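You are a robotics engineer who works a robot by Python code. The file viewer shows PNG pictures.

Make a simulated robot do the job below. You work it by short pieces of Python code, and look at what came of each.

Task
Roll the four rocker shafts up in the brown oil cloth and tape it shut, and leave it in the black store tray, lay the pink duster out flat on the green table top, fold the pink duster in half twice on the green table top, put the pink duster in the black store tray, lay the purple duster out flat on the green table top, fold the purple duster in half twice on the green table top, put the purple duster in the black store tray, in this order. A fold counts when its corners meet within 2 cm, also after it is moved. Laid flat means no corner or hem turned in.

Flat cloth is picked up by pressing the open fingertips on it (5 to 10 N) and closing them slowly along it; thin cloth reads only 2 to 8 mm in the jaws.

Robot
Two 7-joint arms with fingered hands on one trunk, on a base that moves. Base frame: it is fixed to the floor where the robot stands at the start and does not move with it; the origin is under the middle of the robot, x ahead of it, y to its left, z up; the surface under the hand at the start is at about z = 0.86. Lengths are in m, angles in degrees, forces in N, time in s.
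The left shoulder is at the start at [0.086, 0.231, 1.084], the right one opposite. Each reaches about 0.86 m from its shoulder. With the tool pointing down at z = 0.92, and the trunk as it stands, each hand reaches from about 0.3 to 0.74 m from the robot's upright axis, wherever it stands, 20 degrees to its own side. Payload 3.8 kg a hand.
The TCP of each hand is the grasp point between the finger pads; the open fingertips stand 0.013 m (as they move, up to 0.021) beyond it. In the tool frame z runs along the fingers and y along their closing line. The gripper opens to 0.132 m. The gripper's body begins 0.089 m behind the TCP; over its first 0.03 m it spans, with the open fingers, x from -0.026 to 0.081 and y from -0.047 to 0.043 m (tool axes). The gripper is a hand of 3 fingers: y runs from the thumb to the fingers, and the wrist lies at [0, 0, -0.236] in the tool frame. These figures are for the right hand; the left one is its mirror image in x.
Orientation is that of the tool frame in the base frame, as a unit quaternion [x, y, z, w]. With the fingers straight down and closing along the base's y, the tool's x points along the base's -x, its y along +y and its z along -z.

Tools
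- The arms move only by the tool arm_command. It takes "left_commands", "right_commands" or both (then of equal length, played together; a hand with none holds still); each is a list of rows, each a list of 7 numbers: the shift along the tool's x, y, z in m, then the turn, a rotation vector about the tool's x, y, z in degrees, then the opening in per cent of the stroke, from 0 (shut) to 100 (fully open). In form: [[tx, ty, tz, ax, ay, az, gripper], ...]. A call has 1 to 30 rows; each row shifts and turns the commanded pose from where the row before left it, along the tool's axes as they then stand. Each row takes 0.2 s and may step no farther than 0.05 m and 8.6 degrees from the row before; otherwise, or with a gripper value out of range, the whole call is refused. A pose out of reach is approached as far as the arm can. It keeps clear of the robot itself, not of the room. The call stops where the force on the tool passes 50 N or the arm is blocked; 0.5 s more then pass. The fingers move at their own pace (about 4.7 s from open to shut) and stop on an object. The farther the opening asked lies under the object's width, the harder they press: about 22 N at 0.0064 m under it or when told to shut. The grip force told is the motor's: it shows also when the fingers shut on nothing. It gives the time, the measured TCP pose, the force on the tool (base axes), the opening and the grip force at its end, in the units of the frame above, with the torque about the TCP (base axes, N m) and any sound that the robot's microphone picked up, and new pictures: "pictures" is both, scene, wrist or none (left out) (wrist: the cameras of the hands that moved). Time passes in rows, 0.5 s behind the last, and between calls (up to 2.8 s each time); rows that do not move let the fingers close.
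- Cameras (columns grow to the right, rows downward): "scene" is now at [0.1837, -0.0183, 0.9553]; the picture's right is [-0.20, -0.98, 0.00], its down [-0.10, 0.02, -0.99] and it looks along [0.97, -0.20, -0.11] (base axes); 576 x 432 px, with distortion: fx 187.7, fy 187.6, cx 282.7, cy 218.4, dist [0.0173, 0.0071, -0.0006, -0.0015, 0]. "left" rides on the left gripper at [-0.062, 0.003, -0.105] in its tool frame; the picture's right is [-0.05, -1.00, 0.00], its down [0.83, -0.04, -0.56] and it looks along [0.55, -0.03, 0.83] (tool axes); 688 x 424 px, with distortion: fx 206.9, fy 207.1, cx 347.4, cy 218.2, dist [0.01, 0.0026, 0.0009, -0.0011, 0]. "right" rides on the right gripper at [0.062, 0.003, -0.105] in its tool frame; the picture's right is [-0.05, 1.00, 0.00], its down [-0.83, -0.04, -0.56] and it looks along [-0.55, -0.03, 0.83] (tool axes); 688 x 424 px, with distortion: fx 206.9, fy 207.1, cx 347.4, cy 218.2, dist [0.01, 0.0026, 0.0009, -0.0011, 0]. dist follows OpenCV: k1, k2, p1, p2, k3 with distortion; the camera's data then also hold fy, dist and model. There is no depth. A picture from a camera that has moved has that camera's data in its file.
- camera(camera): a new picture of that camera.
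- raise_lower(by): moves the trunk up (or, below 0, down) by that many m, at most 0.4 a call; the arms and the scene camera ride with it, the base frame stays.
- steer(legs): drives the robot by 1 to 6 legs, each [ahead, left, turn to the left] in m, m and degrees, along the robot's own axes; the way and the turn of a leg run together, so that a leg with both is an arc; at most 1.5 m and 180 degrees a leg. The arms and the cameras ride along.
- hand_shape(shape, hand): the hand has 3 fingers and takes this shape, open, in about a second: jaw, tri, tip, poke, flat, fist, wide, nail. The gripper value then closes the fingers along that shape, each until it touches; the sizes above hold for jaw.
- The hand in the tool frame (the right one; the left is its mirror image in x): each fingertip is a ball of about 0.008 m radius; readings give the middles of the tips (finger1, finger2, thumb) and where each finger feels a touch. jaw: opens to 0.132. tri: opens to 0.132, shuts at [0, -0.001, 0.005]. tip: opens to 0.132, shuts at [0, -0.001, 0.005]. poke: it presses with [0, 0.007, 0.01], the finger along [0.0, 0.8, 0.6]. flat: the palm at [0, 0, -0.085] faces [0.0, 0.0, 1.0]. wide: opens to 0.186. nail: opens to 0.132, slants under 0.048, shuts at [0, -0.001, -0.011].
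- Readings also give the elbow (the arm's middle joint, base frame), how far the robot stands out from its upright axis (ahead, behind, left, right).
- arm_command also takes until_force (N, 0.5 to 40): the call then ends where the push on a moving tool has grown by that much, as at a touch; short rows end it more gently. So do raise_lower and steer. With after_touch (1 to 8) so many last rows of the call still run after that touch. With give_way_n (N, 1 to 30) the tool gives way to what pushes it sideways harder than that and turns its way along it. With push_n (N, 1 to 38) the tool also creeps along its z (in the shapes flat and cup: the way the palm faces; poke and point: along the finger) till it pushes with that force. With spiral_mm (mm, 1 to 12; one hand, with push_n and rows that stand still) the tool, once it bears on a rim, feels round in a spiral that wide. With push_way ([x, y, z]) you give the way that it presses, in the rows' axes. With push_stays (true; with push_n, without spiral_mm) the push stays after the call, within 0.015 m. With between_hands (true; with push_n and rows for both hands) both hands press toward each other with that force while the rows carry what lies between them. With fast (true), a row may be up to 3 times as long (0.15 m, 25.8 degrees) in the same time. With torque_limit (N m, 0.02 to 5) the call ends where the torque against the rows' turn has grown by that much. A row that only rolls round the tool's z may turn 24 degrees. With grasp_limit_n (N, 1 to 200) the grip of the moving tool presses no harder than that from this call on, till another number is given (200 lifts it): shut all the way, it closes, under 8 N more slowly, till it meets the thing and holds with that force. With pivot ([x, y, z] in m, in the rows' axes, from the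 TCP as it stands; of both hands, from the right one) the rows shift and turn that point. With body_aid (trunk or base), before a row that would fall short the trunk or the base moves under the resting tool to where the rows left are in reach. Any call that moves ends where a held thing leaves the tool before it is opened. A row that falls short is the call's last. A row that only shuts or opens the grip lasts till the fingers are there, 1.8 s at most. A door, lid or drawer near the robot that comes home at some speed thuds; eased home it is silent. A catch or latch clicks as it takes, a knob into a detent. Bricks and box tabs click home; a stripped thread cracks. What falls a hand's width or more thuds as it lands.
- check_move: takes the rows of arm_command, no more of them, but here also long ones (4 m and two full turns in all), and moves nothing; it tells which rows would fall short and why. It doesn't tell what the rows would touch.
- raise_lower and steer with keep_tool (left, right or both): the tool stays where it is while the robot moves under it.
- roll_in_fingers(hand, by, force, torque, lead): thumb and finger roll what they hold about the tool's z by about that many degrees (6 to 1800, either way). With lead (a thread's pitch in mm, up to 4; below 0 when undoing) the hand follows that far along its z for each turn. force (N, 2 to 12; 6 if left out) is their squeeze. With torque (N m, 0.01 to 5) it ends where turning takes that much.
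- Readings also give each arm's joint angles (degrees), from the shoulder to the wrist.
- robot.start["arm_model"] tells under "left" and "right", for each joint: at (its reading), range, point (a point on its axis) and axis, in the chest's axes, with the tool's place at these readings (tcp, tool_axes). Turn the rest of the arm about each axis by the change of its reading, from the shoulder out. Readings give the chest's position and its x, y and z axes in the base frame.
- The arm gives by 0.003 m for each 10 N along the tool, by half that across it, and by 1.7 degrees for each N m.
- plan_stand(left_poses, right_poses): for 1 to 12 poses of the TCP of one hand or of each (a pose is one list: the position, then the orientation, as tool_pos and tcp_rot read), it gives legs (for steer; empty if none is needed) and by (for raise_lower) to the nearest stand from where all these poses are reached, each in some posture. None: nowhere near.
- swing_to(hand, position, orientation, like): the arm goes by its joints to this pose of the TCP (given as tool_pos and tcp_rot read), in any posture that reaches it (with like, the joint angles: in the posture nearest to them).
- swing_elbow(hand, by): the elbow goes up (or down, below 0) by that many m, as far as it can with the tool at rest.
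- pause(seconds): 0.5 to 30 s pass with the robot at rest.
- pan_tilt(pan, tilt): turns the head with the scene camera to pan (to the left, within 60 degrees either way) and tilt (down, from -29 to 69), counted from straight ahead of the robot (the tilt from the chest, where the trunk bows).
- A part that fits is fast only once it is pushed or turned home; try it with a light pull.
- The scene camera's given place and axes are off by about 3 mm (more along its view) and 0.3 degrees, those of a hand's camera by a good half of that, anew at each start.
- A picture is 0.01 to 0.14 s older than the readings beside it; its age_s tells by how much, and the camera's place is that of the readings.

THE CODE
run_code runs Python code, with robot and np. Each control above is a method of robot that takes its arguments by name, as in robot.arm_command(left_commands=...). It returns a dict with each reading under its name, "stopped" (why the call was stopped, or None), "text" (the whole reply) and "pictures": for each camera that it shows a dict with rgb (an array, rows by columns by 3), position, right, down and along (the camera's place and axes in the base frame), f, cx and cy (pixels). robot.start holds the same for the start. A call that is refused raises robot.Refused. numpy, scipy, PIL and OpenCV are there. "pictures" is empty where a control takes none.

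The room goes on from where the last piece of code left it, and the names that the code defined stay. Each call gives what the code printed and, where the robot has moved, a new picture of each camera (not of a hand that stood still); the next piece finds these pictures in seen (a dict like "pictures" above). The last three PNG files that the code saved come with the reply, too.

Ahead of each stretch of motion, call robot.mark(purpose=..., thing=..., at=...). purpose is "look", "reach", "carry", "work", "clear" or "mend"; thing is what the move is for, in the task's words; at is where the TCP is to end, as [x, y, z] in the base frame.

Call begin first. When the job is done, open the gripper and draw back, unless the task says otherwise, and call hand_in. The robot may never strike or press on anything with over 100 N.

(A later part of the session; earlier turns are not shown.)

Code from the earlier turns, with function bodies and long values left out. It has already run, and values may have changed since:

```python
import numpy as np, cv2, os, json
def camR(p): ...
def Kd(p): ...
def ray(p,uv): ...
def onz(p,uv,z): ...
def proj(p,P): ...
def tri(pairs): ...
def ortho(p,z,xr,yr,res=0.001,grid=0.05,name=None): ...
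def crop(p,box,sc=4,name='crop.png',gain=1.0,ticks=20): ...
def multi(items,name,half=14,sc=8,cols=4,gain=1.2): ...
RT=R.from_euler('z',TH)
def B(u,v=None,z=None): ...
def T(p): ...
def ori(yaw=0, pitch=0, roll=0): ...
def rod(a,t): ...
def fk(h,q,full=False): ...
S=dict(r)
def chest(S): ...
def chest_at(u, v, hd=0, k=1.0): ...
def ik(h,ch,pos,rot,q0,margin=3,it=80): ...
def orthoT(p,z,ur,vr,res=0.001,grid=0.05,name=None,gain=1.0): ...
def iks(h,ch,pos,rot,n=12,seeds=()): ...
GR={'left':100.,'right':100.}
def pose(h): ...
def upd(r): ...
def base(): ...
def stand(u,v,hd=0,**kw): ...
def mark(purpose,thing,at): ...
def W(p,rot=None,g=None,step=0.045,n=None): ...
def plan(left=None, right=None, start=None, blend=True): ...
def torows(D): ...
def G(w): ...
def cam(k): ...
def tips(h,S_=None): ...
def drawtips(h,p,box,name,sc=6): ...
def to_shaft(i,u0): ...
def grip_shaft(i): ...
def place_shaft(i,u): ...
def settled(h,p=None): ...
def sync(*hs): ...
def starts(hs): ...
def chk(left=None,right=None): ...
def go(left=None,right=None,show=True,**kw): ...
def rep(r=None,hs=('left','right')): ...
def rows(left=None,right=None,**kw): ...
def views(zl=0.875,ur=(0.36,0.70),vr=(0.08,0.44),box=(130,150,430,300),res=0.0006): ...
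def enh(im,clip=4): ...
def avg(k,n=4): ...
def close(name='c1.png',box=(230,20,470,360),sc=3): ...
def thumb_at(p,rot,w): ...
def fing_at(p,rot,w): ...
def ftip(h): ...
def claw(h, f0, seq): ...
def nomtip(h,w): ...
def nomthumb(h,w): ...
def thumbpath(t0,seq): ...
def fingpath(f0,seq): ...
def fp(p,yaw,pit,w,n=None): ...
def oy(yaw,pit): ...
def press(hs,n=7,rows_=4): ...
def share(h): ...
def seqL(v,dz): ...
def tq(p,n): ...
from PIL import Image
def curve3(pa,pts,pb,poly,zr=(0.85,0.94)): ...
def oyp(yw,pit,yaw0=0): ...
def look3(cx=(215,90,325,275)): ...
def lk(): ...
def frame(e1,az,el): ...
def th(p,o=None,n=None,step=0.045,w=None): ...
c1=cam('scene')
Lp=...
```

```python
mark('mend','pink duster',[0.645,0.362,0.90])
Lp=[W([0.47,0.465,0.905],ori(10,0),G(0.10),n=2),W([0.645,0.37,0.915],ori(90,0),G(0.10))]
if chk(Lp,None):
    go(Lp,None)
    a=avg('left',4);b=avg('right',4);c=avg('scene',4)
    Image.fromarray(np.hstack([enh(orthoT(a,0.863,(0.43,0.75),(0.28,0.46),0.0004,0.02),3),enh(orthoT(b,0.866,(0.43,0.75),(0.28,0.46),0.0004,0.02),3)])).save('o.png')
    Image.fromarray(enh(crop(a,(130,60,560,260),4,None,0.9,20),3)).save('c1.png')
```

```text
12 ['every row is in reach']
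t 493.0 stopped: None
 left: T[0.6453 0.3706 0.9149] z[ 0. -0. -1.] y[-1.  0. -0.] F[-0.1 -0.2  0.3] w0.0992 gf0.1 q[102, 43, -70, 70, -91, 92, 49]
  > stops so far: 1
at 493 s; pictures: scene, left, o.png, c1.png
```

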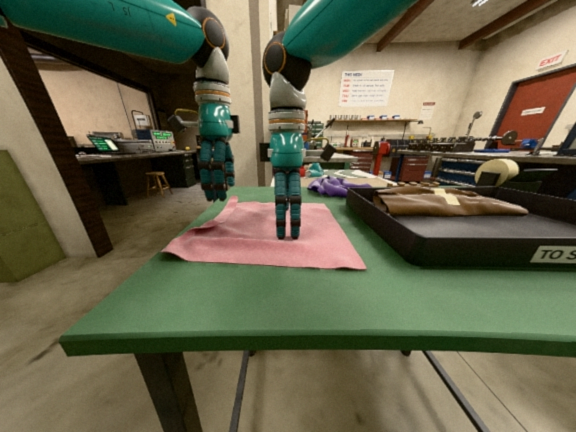

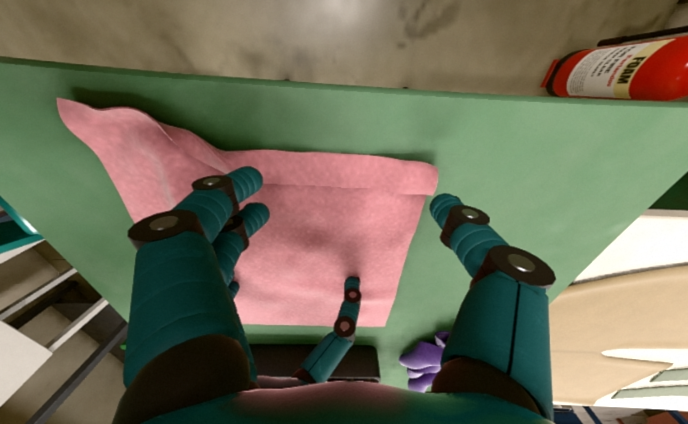

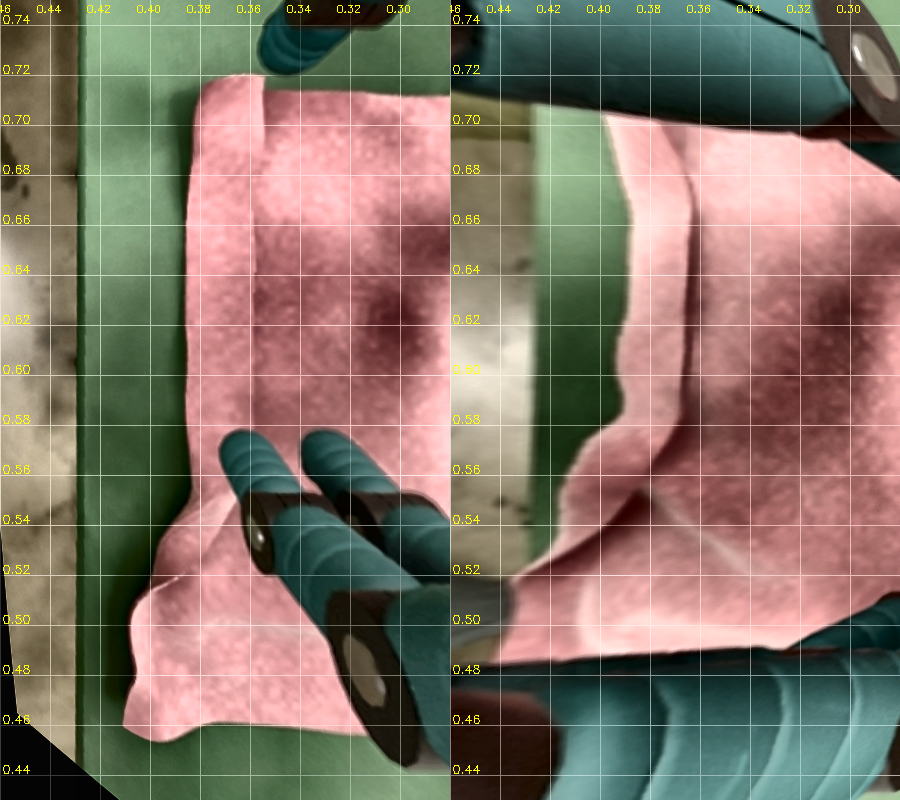

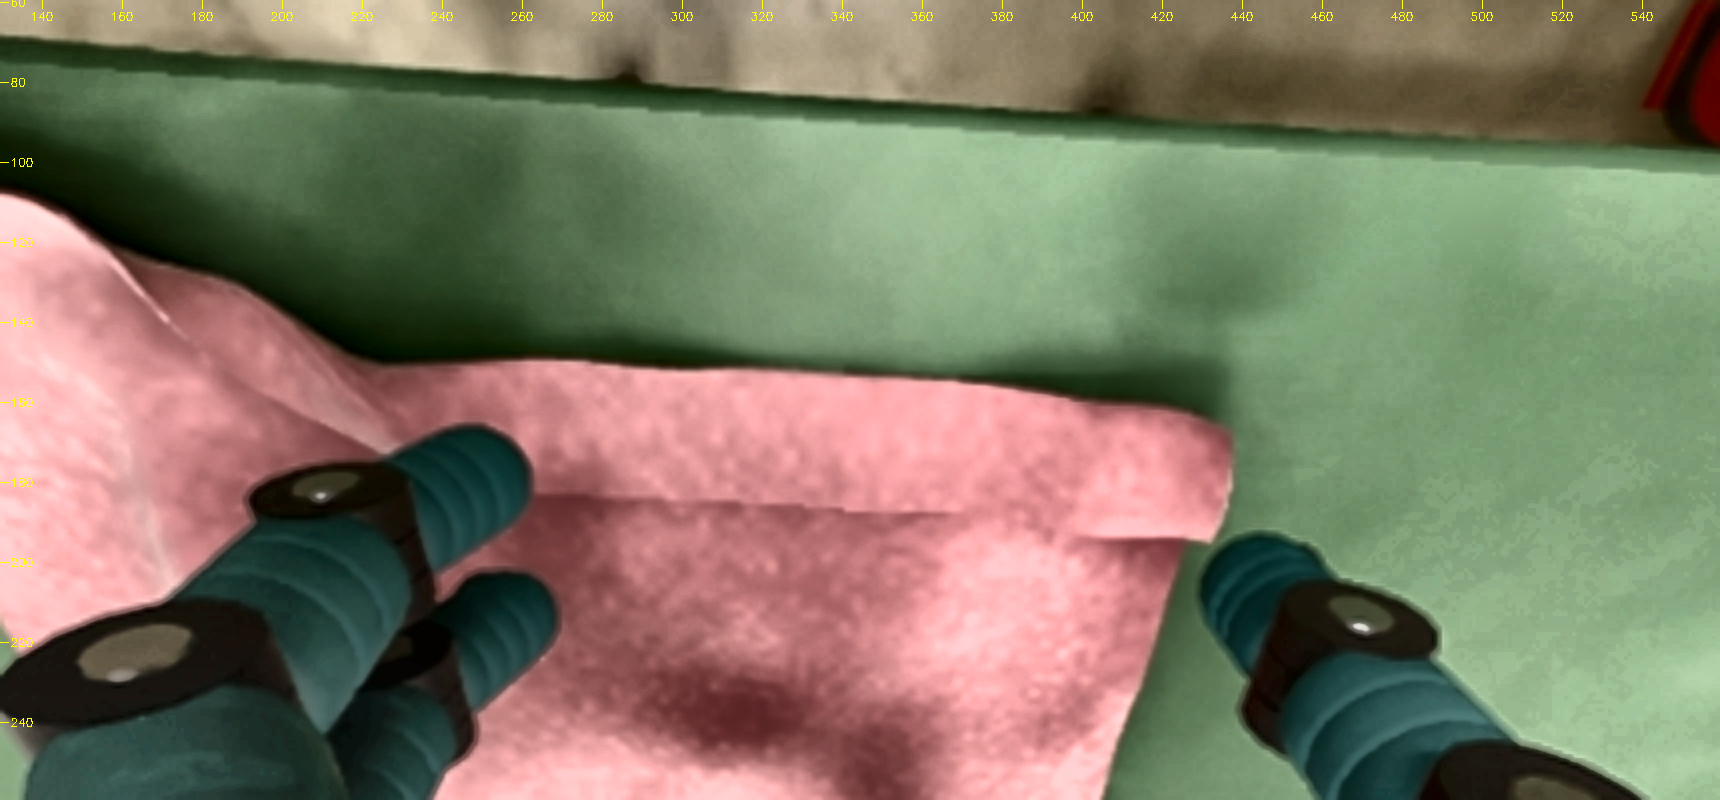

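```python
o=ori(90,-0.7);g=G(0.112);u0=0.629
mark('mend','pink duster',[u0,0.40,0.872])
Lp=[W([u0,0.336,0.895],o,g,n=2),W([u0,0.335,0.8712],o,g,n=3),W([u0,0.356,0.8712],o,g,n=4),W([u0,0.372,0.875],o,g,n=3),W([u0,0.388,0.877],o,g,n=3),W([u0,0.400,0.8745],o,g,n=3)]
go(Lp,None)
a=cam('left');c=cam('scene');b=cam('right')
Image.fromarray(np.hstack([enh(orthoT(a,0.863,(0.43,0.75),(0.28,0.46),0.0004,0.02),3),enh(orthoT(b,0.866,(0.43,0.75),(0.28,0.46),0.0004,0.02),3)])).save('o.png')
crop(c,(150,180,300,280),7,'c1.png',1.0,20)
```

```text
t 497.1 stopped: None
 left: T[0.6292 0.3998 0.8753] z[-0.01 -0.   -1.  ] y[-1.   -0.    0.01] F[ 0.2 -0.5  0.3] w0.1117 gf0.0 q[97, 48, -70, 76, -92, 89, 50]
  > stops so far: 1
at 497 s; pictures: scene, left, o.png, c1.png
```

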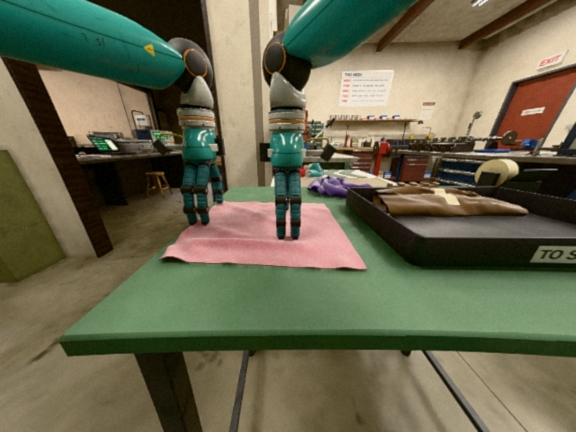

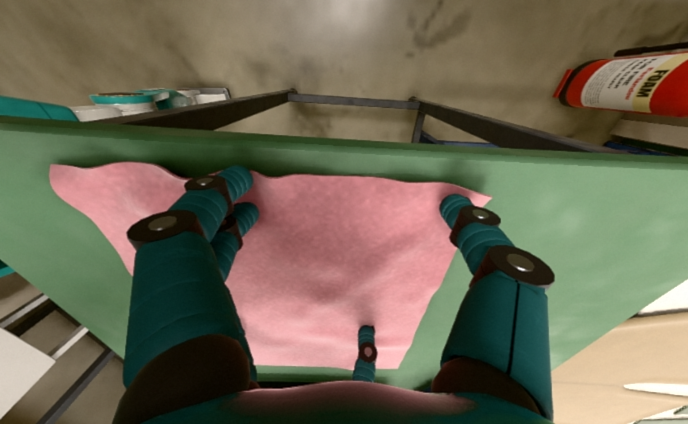

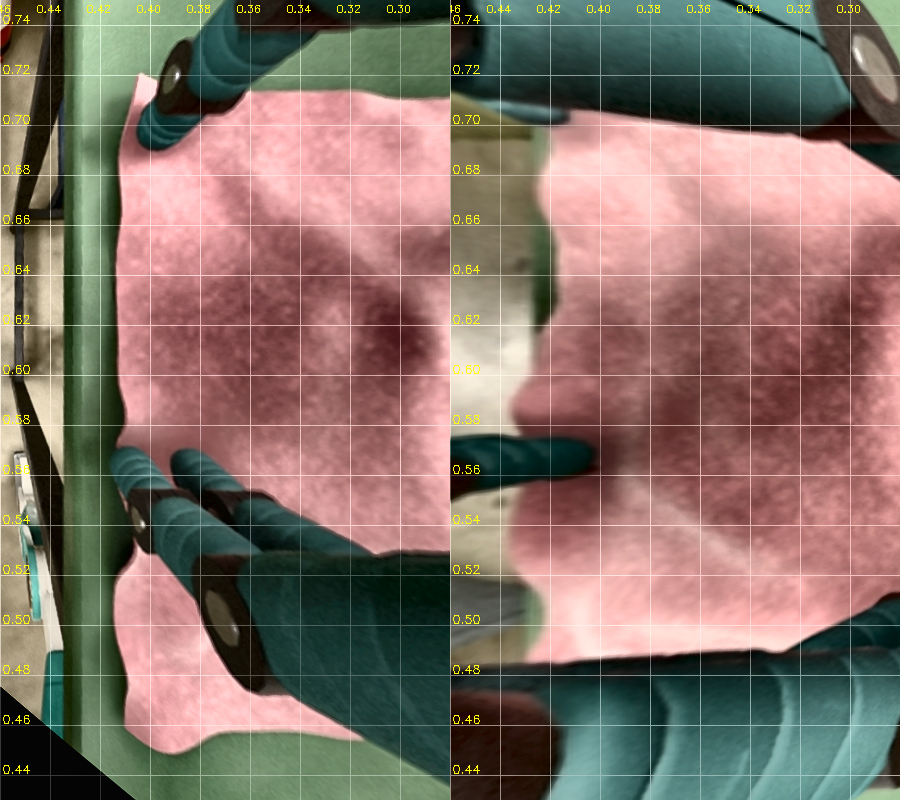

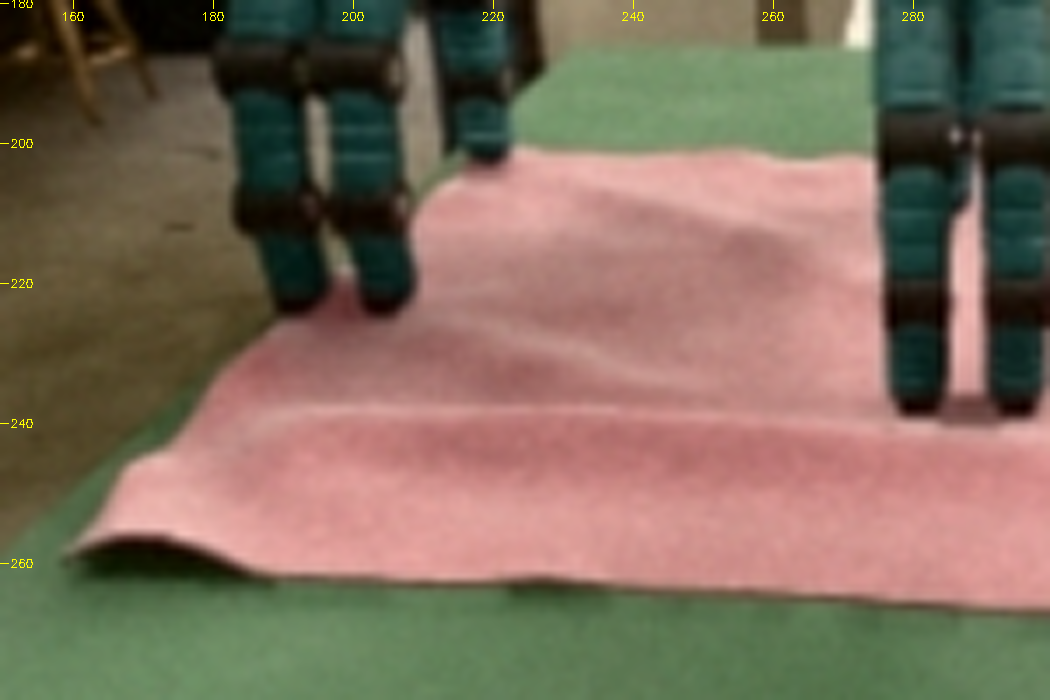

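```python
rows(left=[[0,0,0,0,0,0,GR['left']]]*5,push_n=5)
sync()
mark('clear','pink duster',[0.62,0.385,0.96])
go([W([u0,0.40,0.89],o,g,n=1),W([0.62,0.385,0.965],ori(90,0),G(0.05),n=4)],[W([0.591,0.245,0.895],ori(90,0),G(0.12),n=1),W([0.62,0.17,0.968],ori(90,0),G(0.05),n=4)])
A=views(zl=0.859,ur=(0.40,0.76),vr=(0.10,0.46),box=(150,170,400,290),res=0.0005);FLAT1=A
```

```text
t 498.6 stopped: None
 left: T[0.6297 0.3994 0.8693] z[-0.01 -0.   -1.  ] y[-1.   -0.    0.01] F[1.  0.4 5. ] w0.1125 gf0.0 q[96, 47, -70, 76, -93, 88, 50]
  > stops so far: 1
t 500.1 stopped: None
 left: T[0.6199 0.3852 0.9627] z[ 0.  0. -1.] y[-1. -0. -0.] F[-0.   0.1  0.2] w0.0544 gf0.1 q[104, 49, -67, 79, -88, 97, 53]
 right: T[0.6188 0.1699 0.9661] z[ 0.  0. -1.] y[-1.  0. -0.] F[-0.  -0.4 -0.1] w0.0599 gf4.2 q[129, 43, -107, 74, 120, -75, -130]
  > stops so far: 1
at 500 s; pictures: scene, right, left, o.png, c3.png
```

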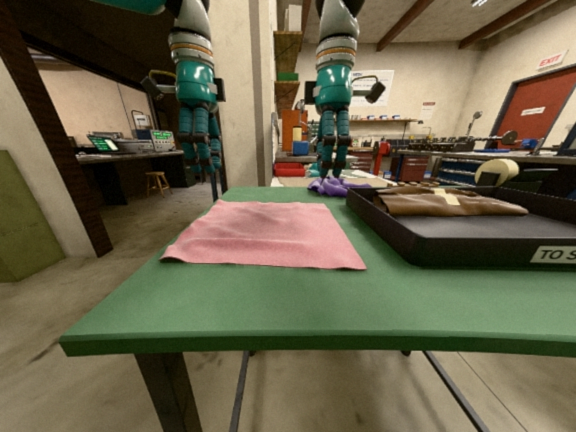

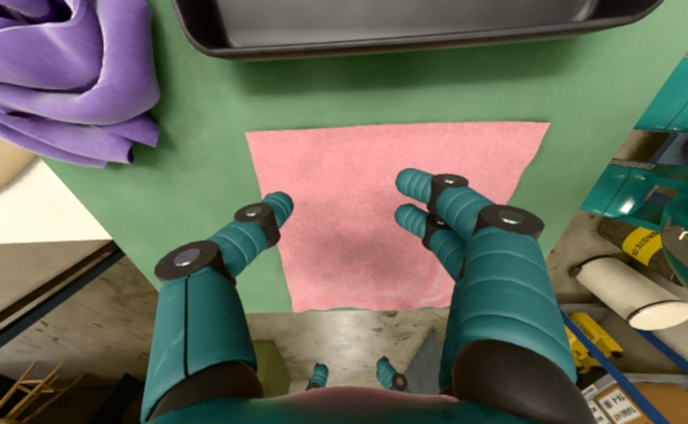

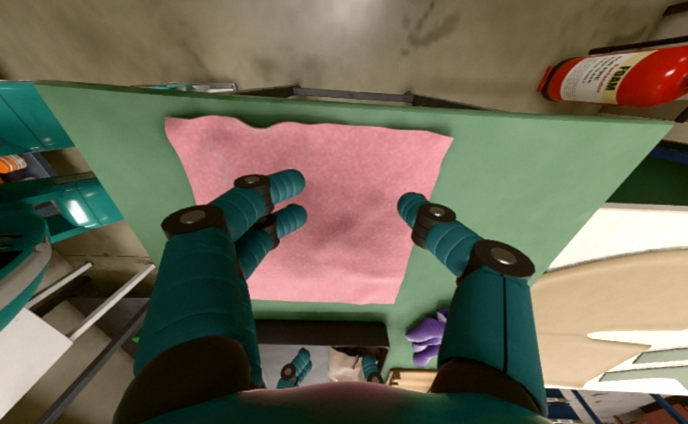

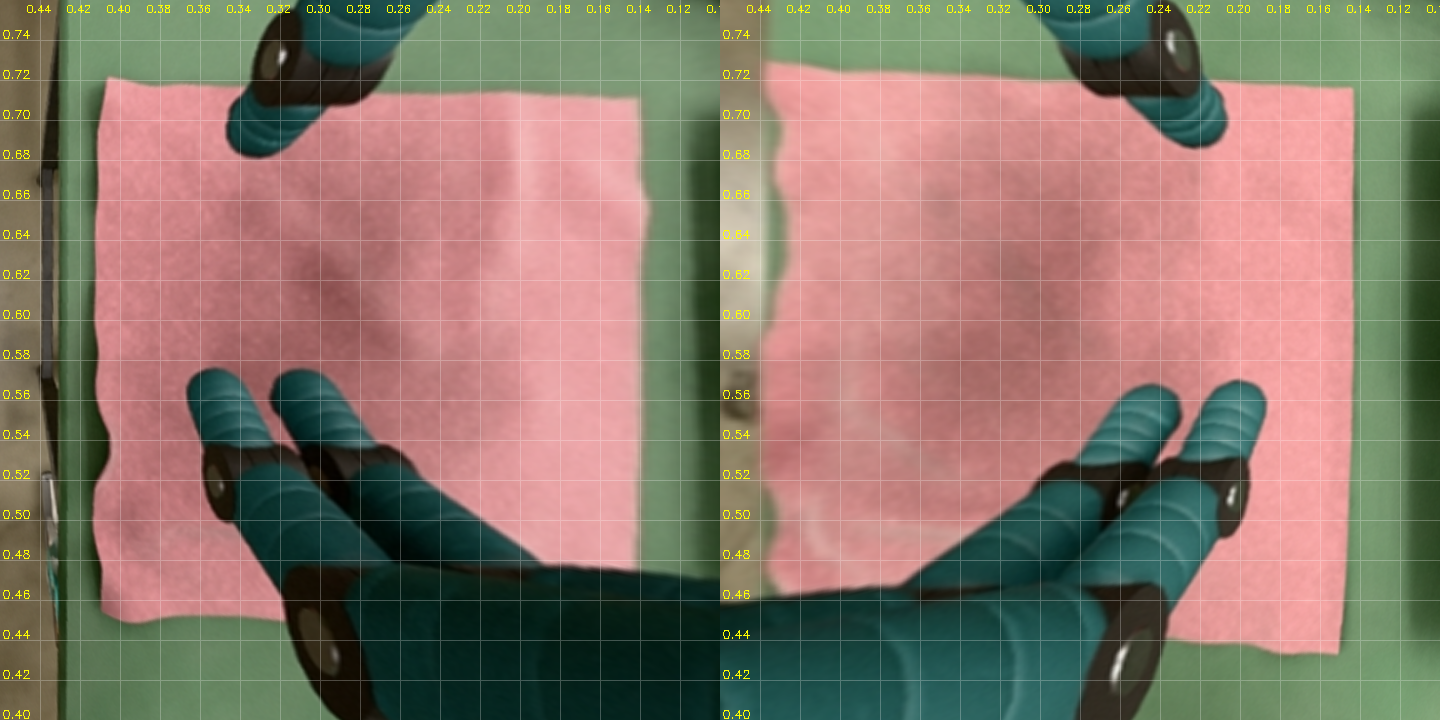

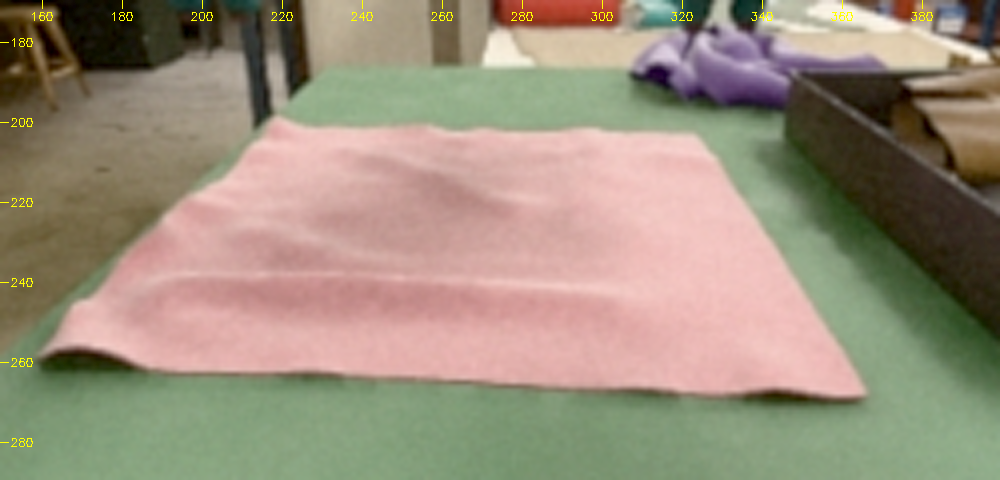

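```python
o=ori(90,-1.3)
mark('work','pink duster',[0.535,0.394,0.87])
go([W([0.535,0.394,0.895],o,G(0.035),n=4),W([0.535,0.394,0.875],o,G(0.035),n=2)],None,show=False)
rows(left=[[0,0,0,0,0,0,G(0.035)]]*3+[[0,0,0,0,0,0,G(0.035+0.004*i)] for i in range(1,5)],push_n=4)
sync('left')
go([W([0.535,0.394,0.89],o,G(0.05),n=1),W([0.56,0.39,0.955],ori(90,0),G(0.05),n=2)],None)
A=views(zl=0.859,ur=(0.40,0.76),vr=(0.10,0.46),box=(150,170,400,290),res=0.0005);FLAT1=A
```

```text
t 504.2 stopped: None
 left: T[0.5346 0.3943 0.8697] z[-0.02  0.   -1.  ] y[-1.    0.    0.02] F[0.  0.  1.1] w0.0459 gf9.9 q[92, 56, -69, 102, -92, 89, 66]
  > stops so far: 1
t 505.9 stopped: None
 left: T[0.5601 0.39   0.9548] z[ 0.  0. -1.] y[-1. -0. -0.] F[-0.2 -0.3 -0.1] w0.05 gf0.0 q[101, 56, -65, 96, -87, 96, 64]
  > stops so far: 1
at 506 s; pictures: scene, right, left, o.png, c3.png
```

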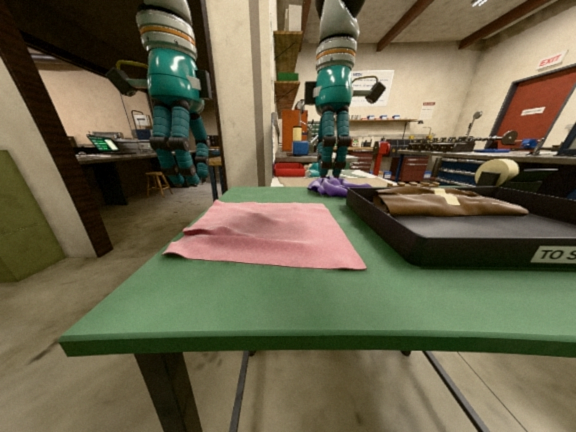

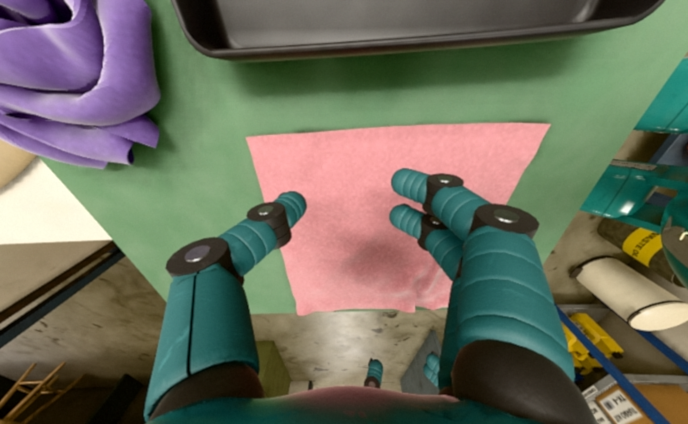

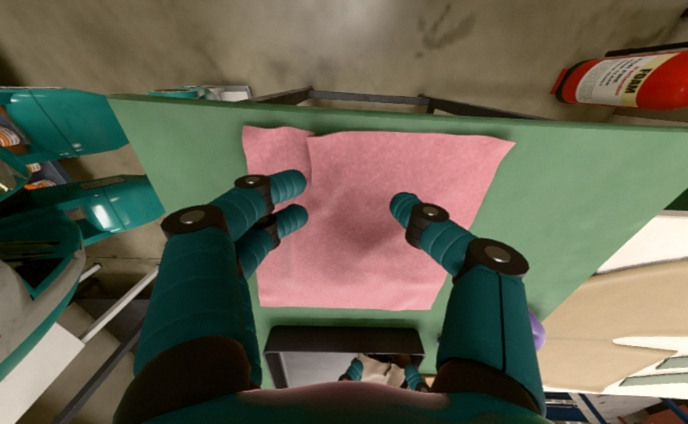

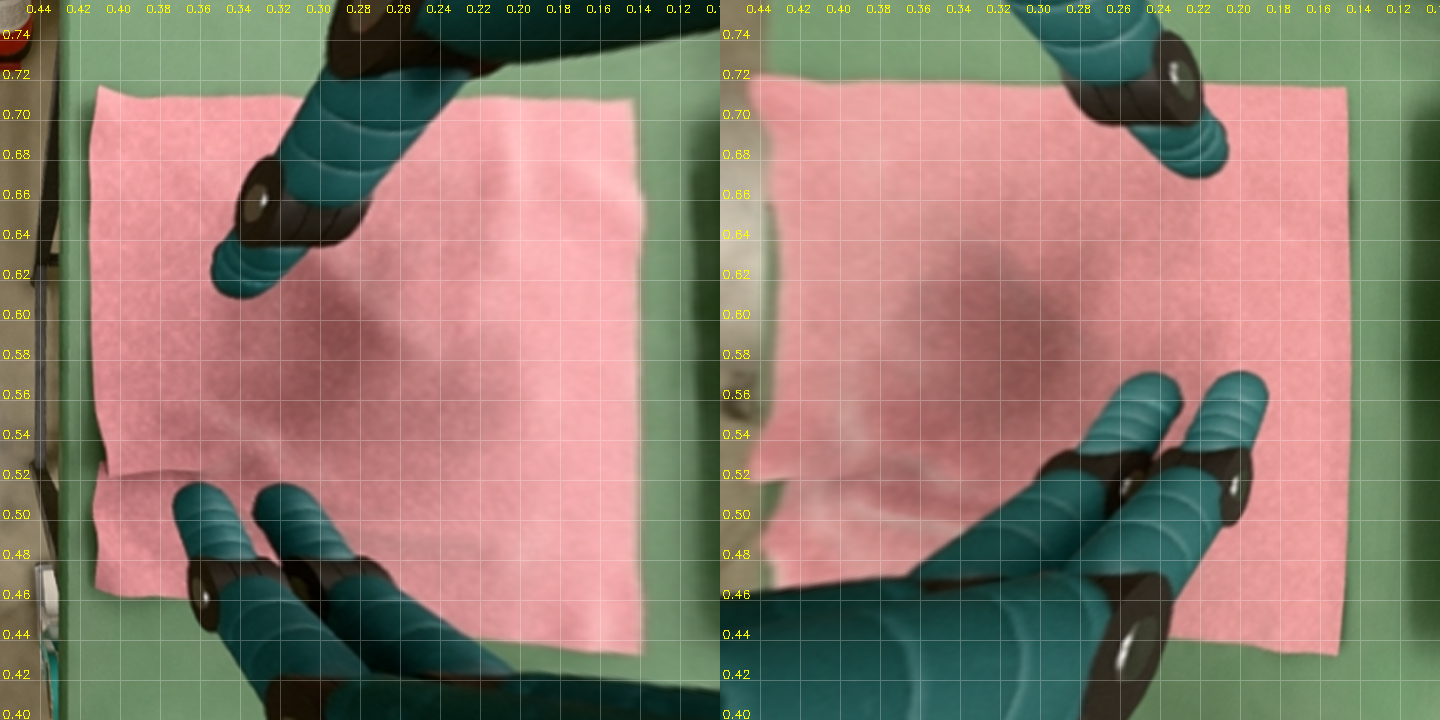

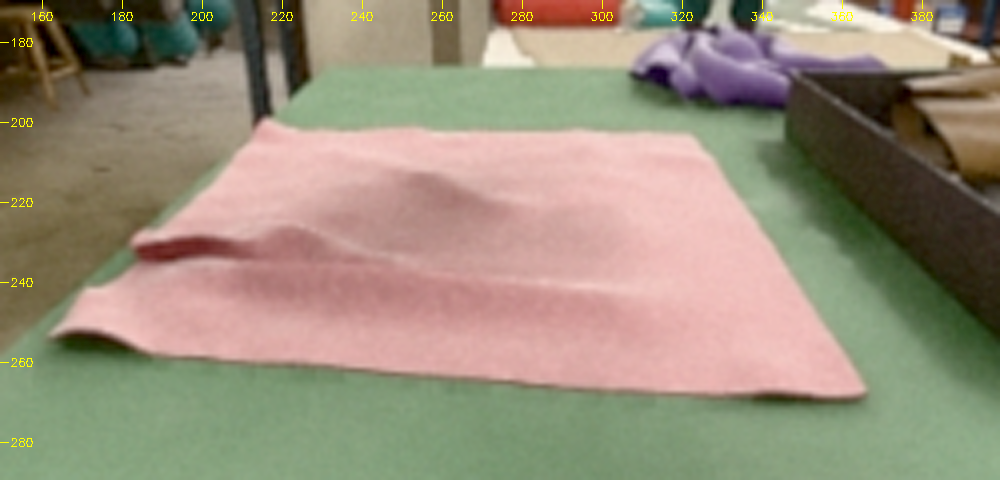

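```python
mark('mend','pink duster',[0.49,0.39,0.873])
oL=ori(90,8);oR=ori(90,-0.8)
Lp=[W(fing_at([0.485,0.385,0.90],oL,0.05),oL,G(0.05),n=5),W(fing_at([0.482,0.385,0.872],oL,0.05),oL,G(0.05),n=3)]
Rp=[W([0.665,0.335,0.91],oR,G(0.05),n=5),W([0.665,0.34,0.879],oR,G(0.05),n=3)]
if chk(Lp,Rp):
    go(Lp,Rp,show=False)
    rows(right=[[0,0,0,0,0,0,GR['right']]]*4,push_n=6)
    dv=oL.inv().apply(B(np.array([-0.0045,0.0005,0])))
    rows(left=[[0,0,0,0,0,0,GR['left']]]*4+[[*dv,0,0,0,GR['left']]]*6,push_n=3)
    A=views(zl=0.859,ur=(0.40,0.76),vr=(0.10,0.46),box=(150,170,400,290),res=0.0005)
```

```text
8 ['right hand would fall short: row 5, 8 (row 5: the arm is stretched; short by 0.021 m and 0.0 degrees; the last pose is in reach with the trunk moved by -0.05 m; with body_aid the robot looks for a place from which the rows are in reach)']
at 506 s; pictures: scene
```

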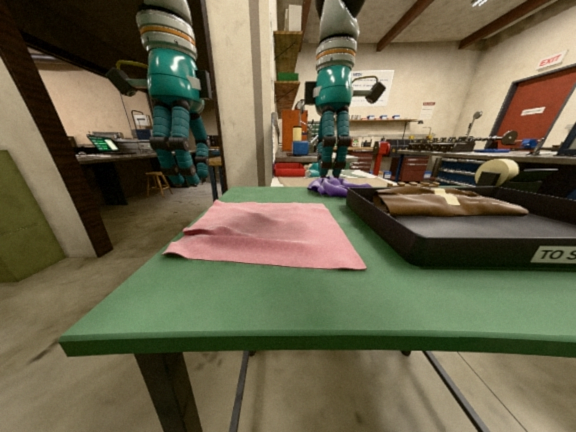

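```python
oL=ori(90,12);oR=ori(90,8,28)
def low_tip_at(p,o,w,h='right'):
    m=(RT.inv()*o);c=[m.apply([x,w/2+0.008,0.005]) for x in(0.012,-0.012)];c=min(c,key=lambda a:a[2]);return np.array(p)-c
Lp=[W(fing_at([0.485,0.385,0.90],oL,0.025),oL,G(0.025),n=5),W(fing_at([0.482,0.385,0.872],oL,0.025),oL,G(0.025),n=3)]
Rp=[W(low_tip_at([0.635,0.345,0.90],oR,0.04),oR,G(0.04),n=5),W(low_tip_at([0.635,0.355,0.874],oR,0.04),oR,G(0.04),n=3)]
if chk(Lp,Rp):
    go(Lp,Rp,show=False)
    rows(right=[[0,0,0,0,0,0,GR['right']]]*4,push_n=6,push_way=[float(x) for x in oR.inv().apply([0,0,-1])])
    dv=oL.inv().apply(B(np.array([-0.0045,0.0005,0])))
    rows(left=[[0,0,0,0,0,0,GR['left']]]*4+[[*dv,0,0,0,GR['left']]]*6,push_n=3,push_way=[float(x) for x in oL.inv().apply([0,0,-1])])
    A=views(zl=0.859,ur=(0.40,0.76),vr=(0.10,0.46),box=(150,170,400,290),res=0.0005)
```

```text
8 ['every row is in reach']
t 509.0 stopped: None
 right: T[0.6613 0.3611 0.8849] z[ 0.15  0.47 -0.87] y[-0.99  0.07 -0.13] F[-0.6 -0.9  6.1] w0.0411 gf0.1 q[114, 26, -97, 60, 119, -47, -130]
  > right_touch: [[0.0154, 0.0271, 0.0142], -, -]
  > stops so far: 1
t 511.5 stopped: None
 left: T[0.4744 0.3881 0.8749] z[ 0.21 -0.   -0.98] y[-0.98 -0.   -0.21] F[ 1.7 -0.   4.6] w0.0255 gf0.0 q[90, 62, -69, 127, -107, 87, 86]
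  > right_touch: [[0.0163, 0.027, 0.0141], -, -]
  > stops so far: 1
at 512 s; pictures: scene, right, left, o.png, c3.png
```

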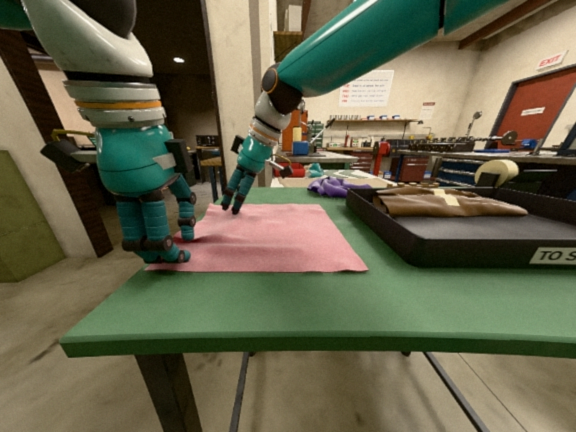

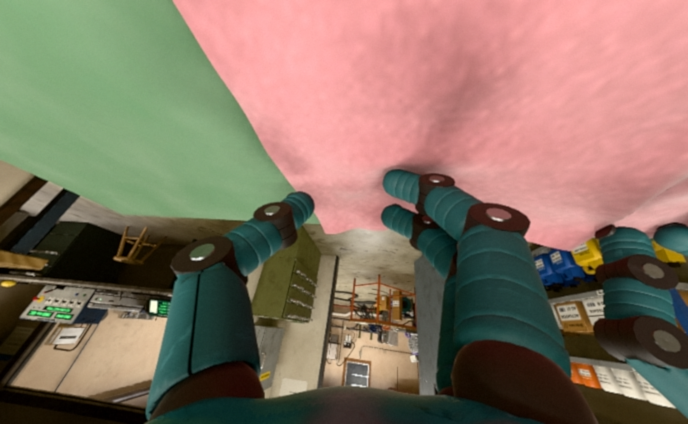

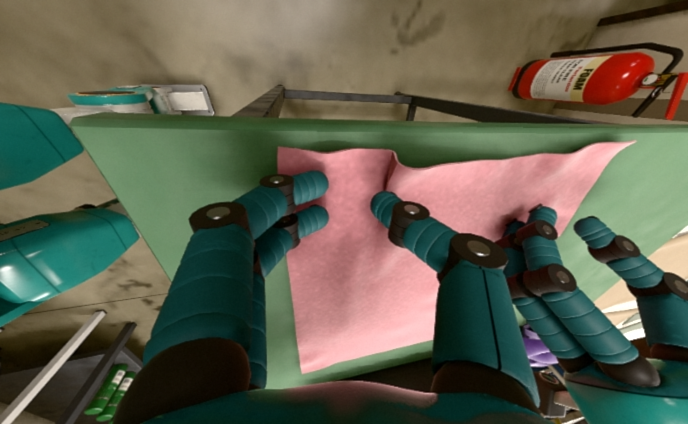

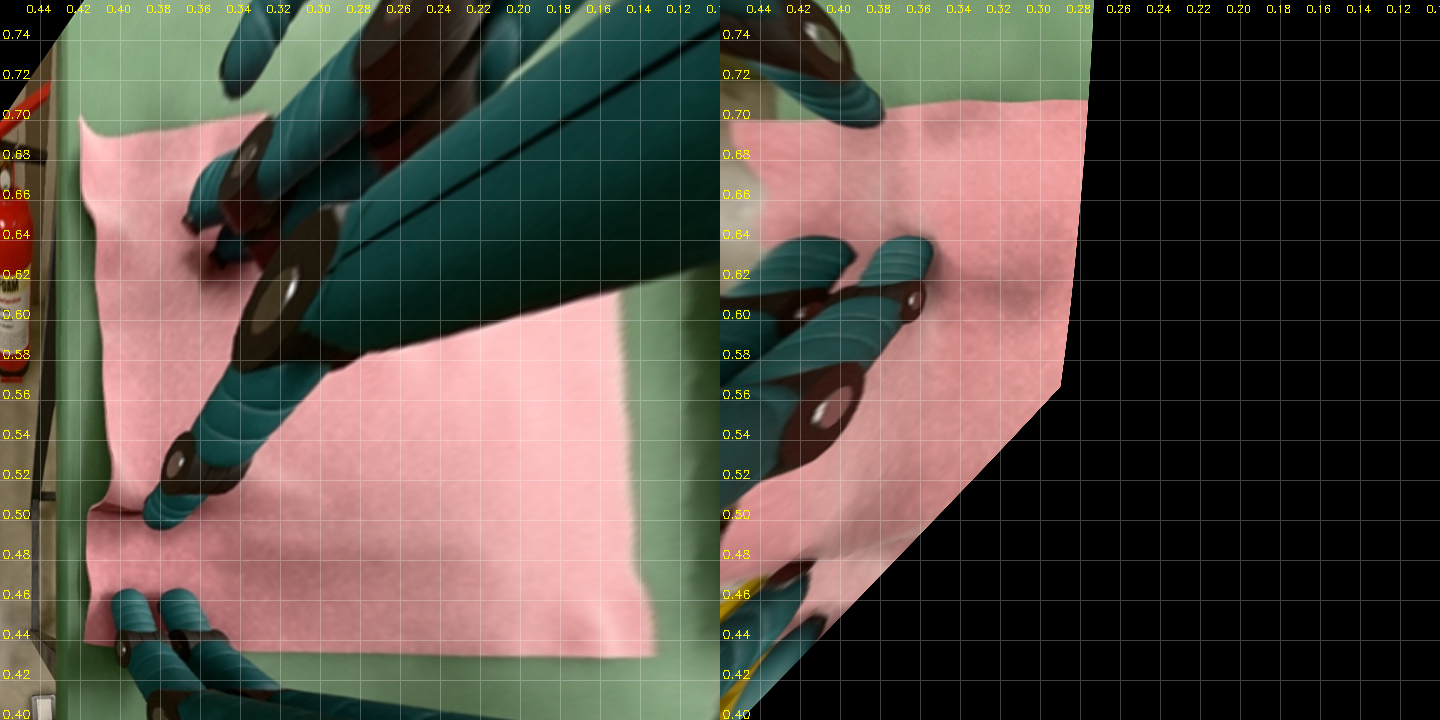

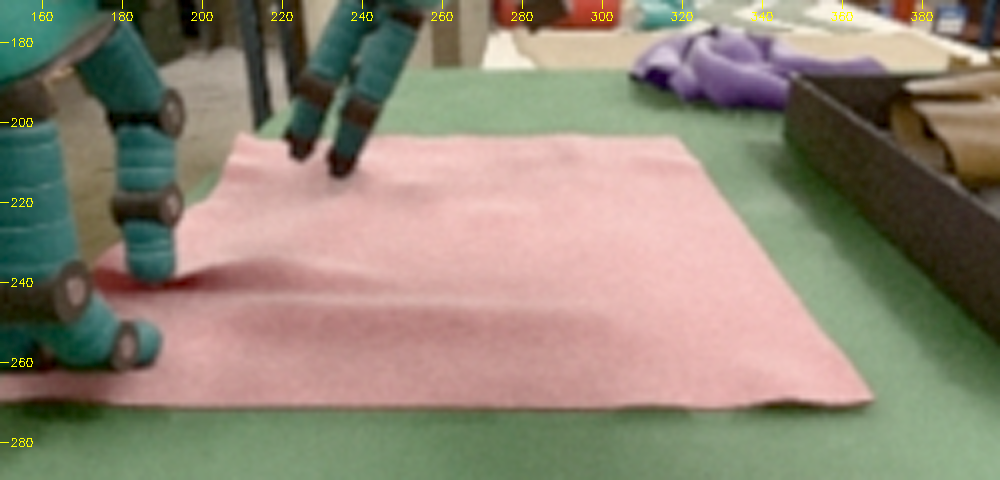

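```python
print(S['right_contact_force'],S['left_contact_force'],T(tips('right')).round(4),T(tips('left')).round(4),S['trunk travel left (down, up)'])
a=avg('left',6);Image.fromarray(enh(crop(a,(260,120,640,260),4,None,0.9,20),3)).save('c1.png')
b=avg('right',4);Image.fromarray(enh(crop(b,(280,110,688,270),4,None,0.9,20),3)).save('c2.png')
```

```text
[0.5, -1.0, 6.8] [1.7, -0.3, 4.6] [[0.6345 0.3548 0.8712]
 [0.6346 0.3762 0.8823]
 [0.6912 0.3611 0.8857]] [[0.4562 0.4002 0.865 ]
 [0.4555 0.3759 0.8664]
 [0.4965 0.3883 0.8755]] [-0.428, 0.054]
at 512 s; pictures: c1.png, c2.png
```

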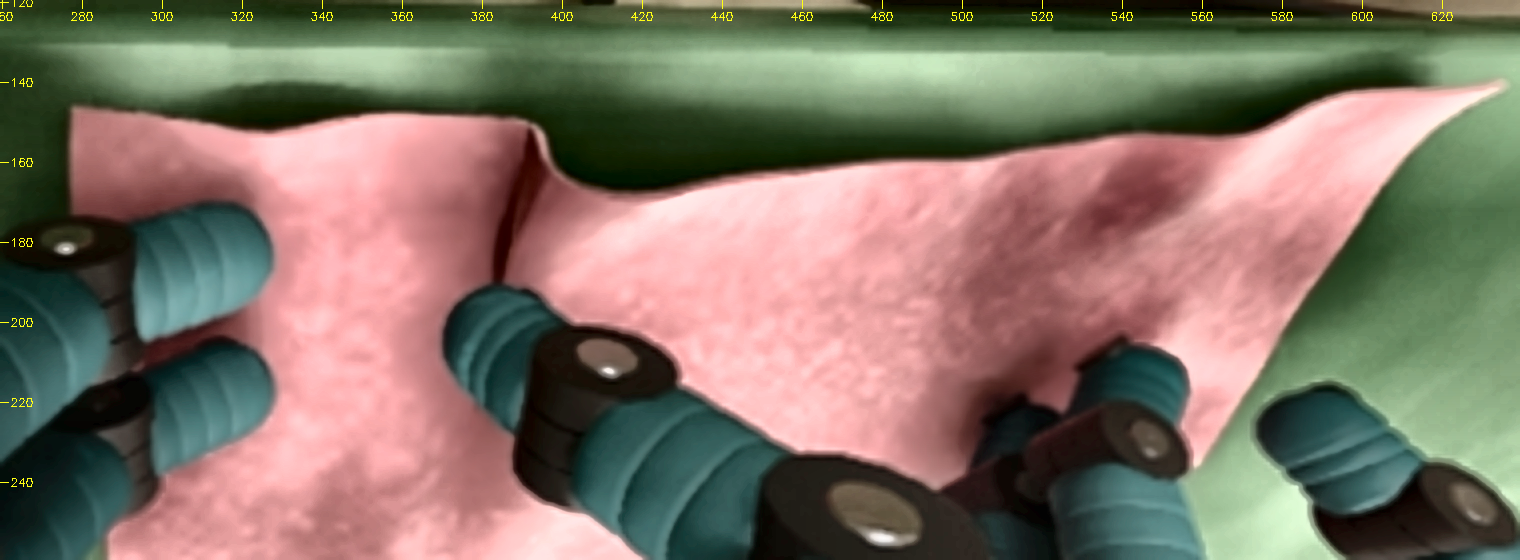

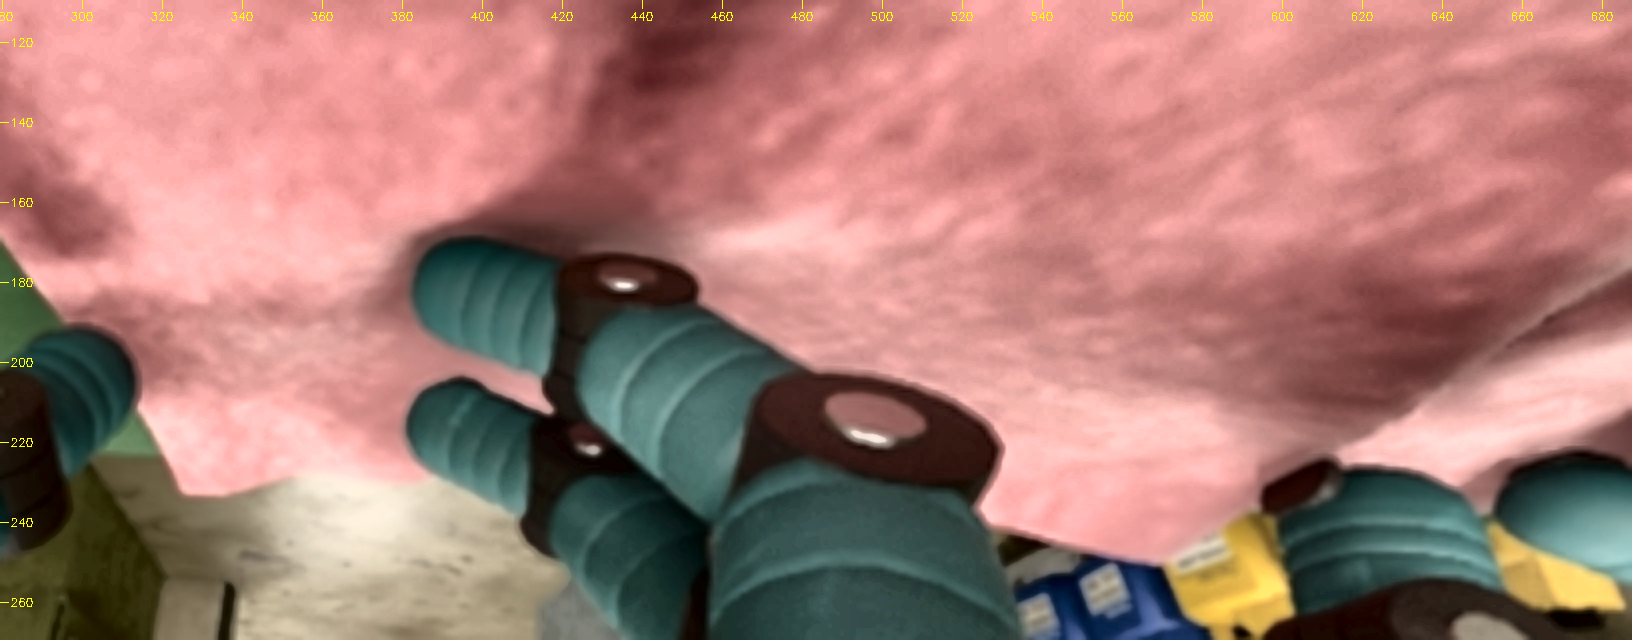

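```python
A=views(0.862,(0.36,0.76),(0.08,0.46),(60,150,500,432))
Image.fromarray(np.hstack([A['left']['rgb'],A['right']['rgb']])).save('lr.png')
print(base(),pose('left')[0],pose('right')[0]); print(S.keys())
```

```text
(array([0.0481, 0.2518]), np.float64(-0.1)) [0.47443062 0.38814822 0.8749    ] [0.66159858 0.36092243 0.8852    ]
dict_keys(['stopped', 'text', 'time', 'left_tool_pos', 'left_tcp_rot', 'left_contact_force', 'left_wrist_torque', 'left_gripper_width', 'left_grip_force', 'left_shape', 'left_fingertips', 'left_joint angles', 'left_elbow', 'right_tool_pos', 'right_tcp_rot', 'right_contact_force', 'right_wrist_torque', 'right_gripper_width', 'right_grip_force', 'right_shape', 'right_fingertips', 'right_joint angles', 'right_elbow', 'trunk travel left (down, up)', 'robot x, y, heading', 'stands out', 'chest position', 'chest axes', 'head pan, tilt', 'pictures', "left joints allow a turn about the tool's z of", "right joints allow a turn about the tool's z of", 'left_mean force', 'right_mean force', 'right_touch', 'stopped in row 4 (right hand)', 'stopped in row 3 (right hand)', 'stopped in row 8 (right hand)', 'left_touch', 'right_still pressing with', 'stops so far', 'stopped in leg 1', 'cut short'])
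at 512 s; pictures: o.png, c3.png, lr.png
```

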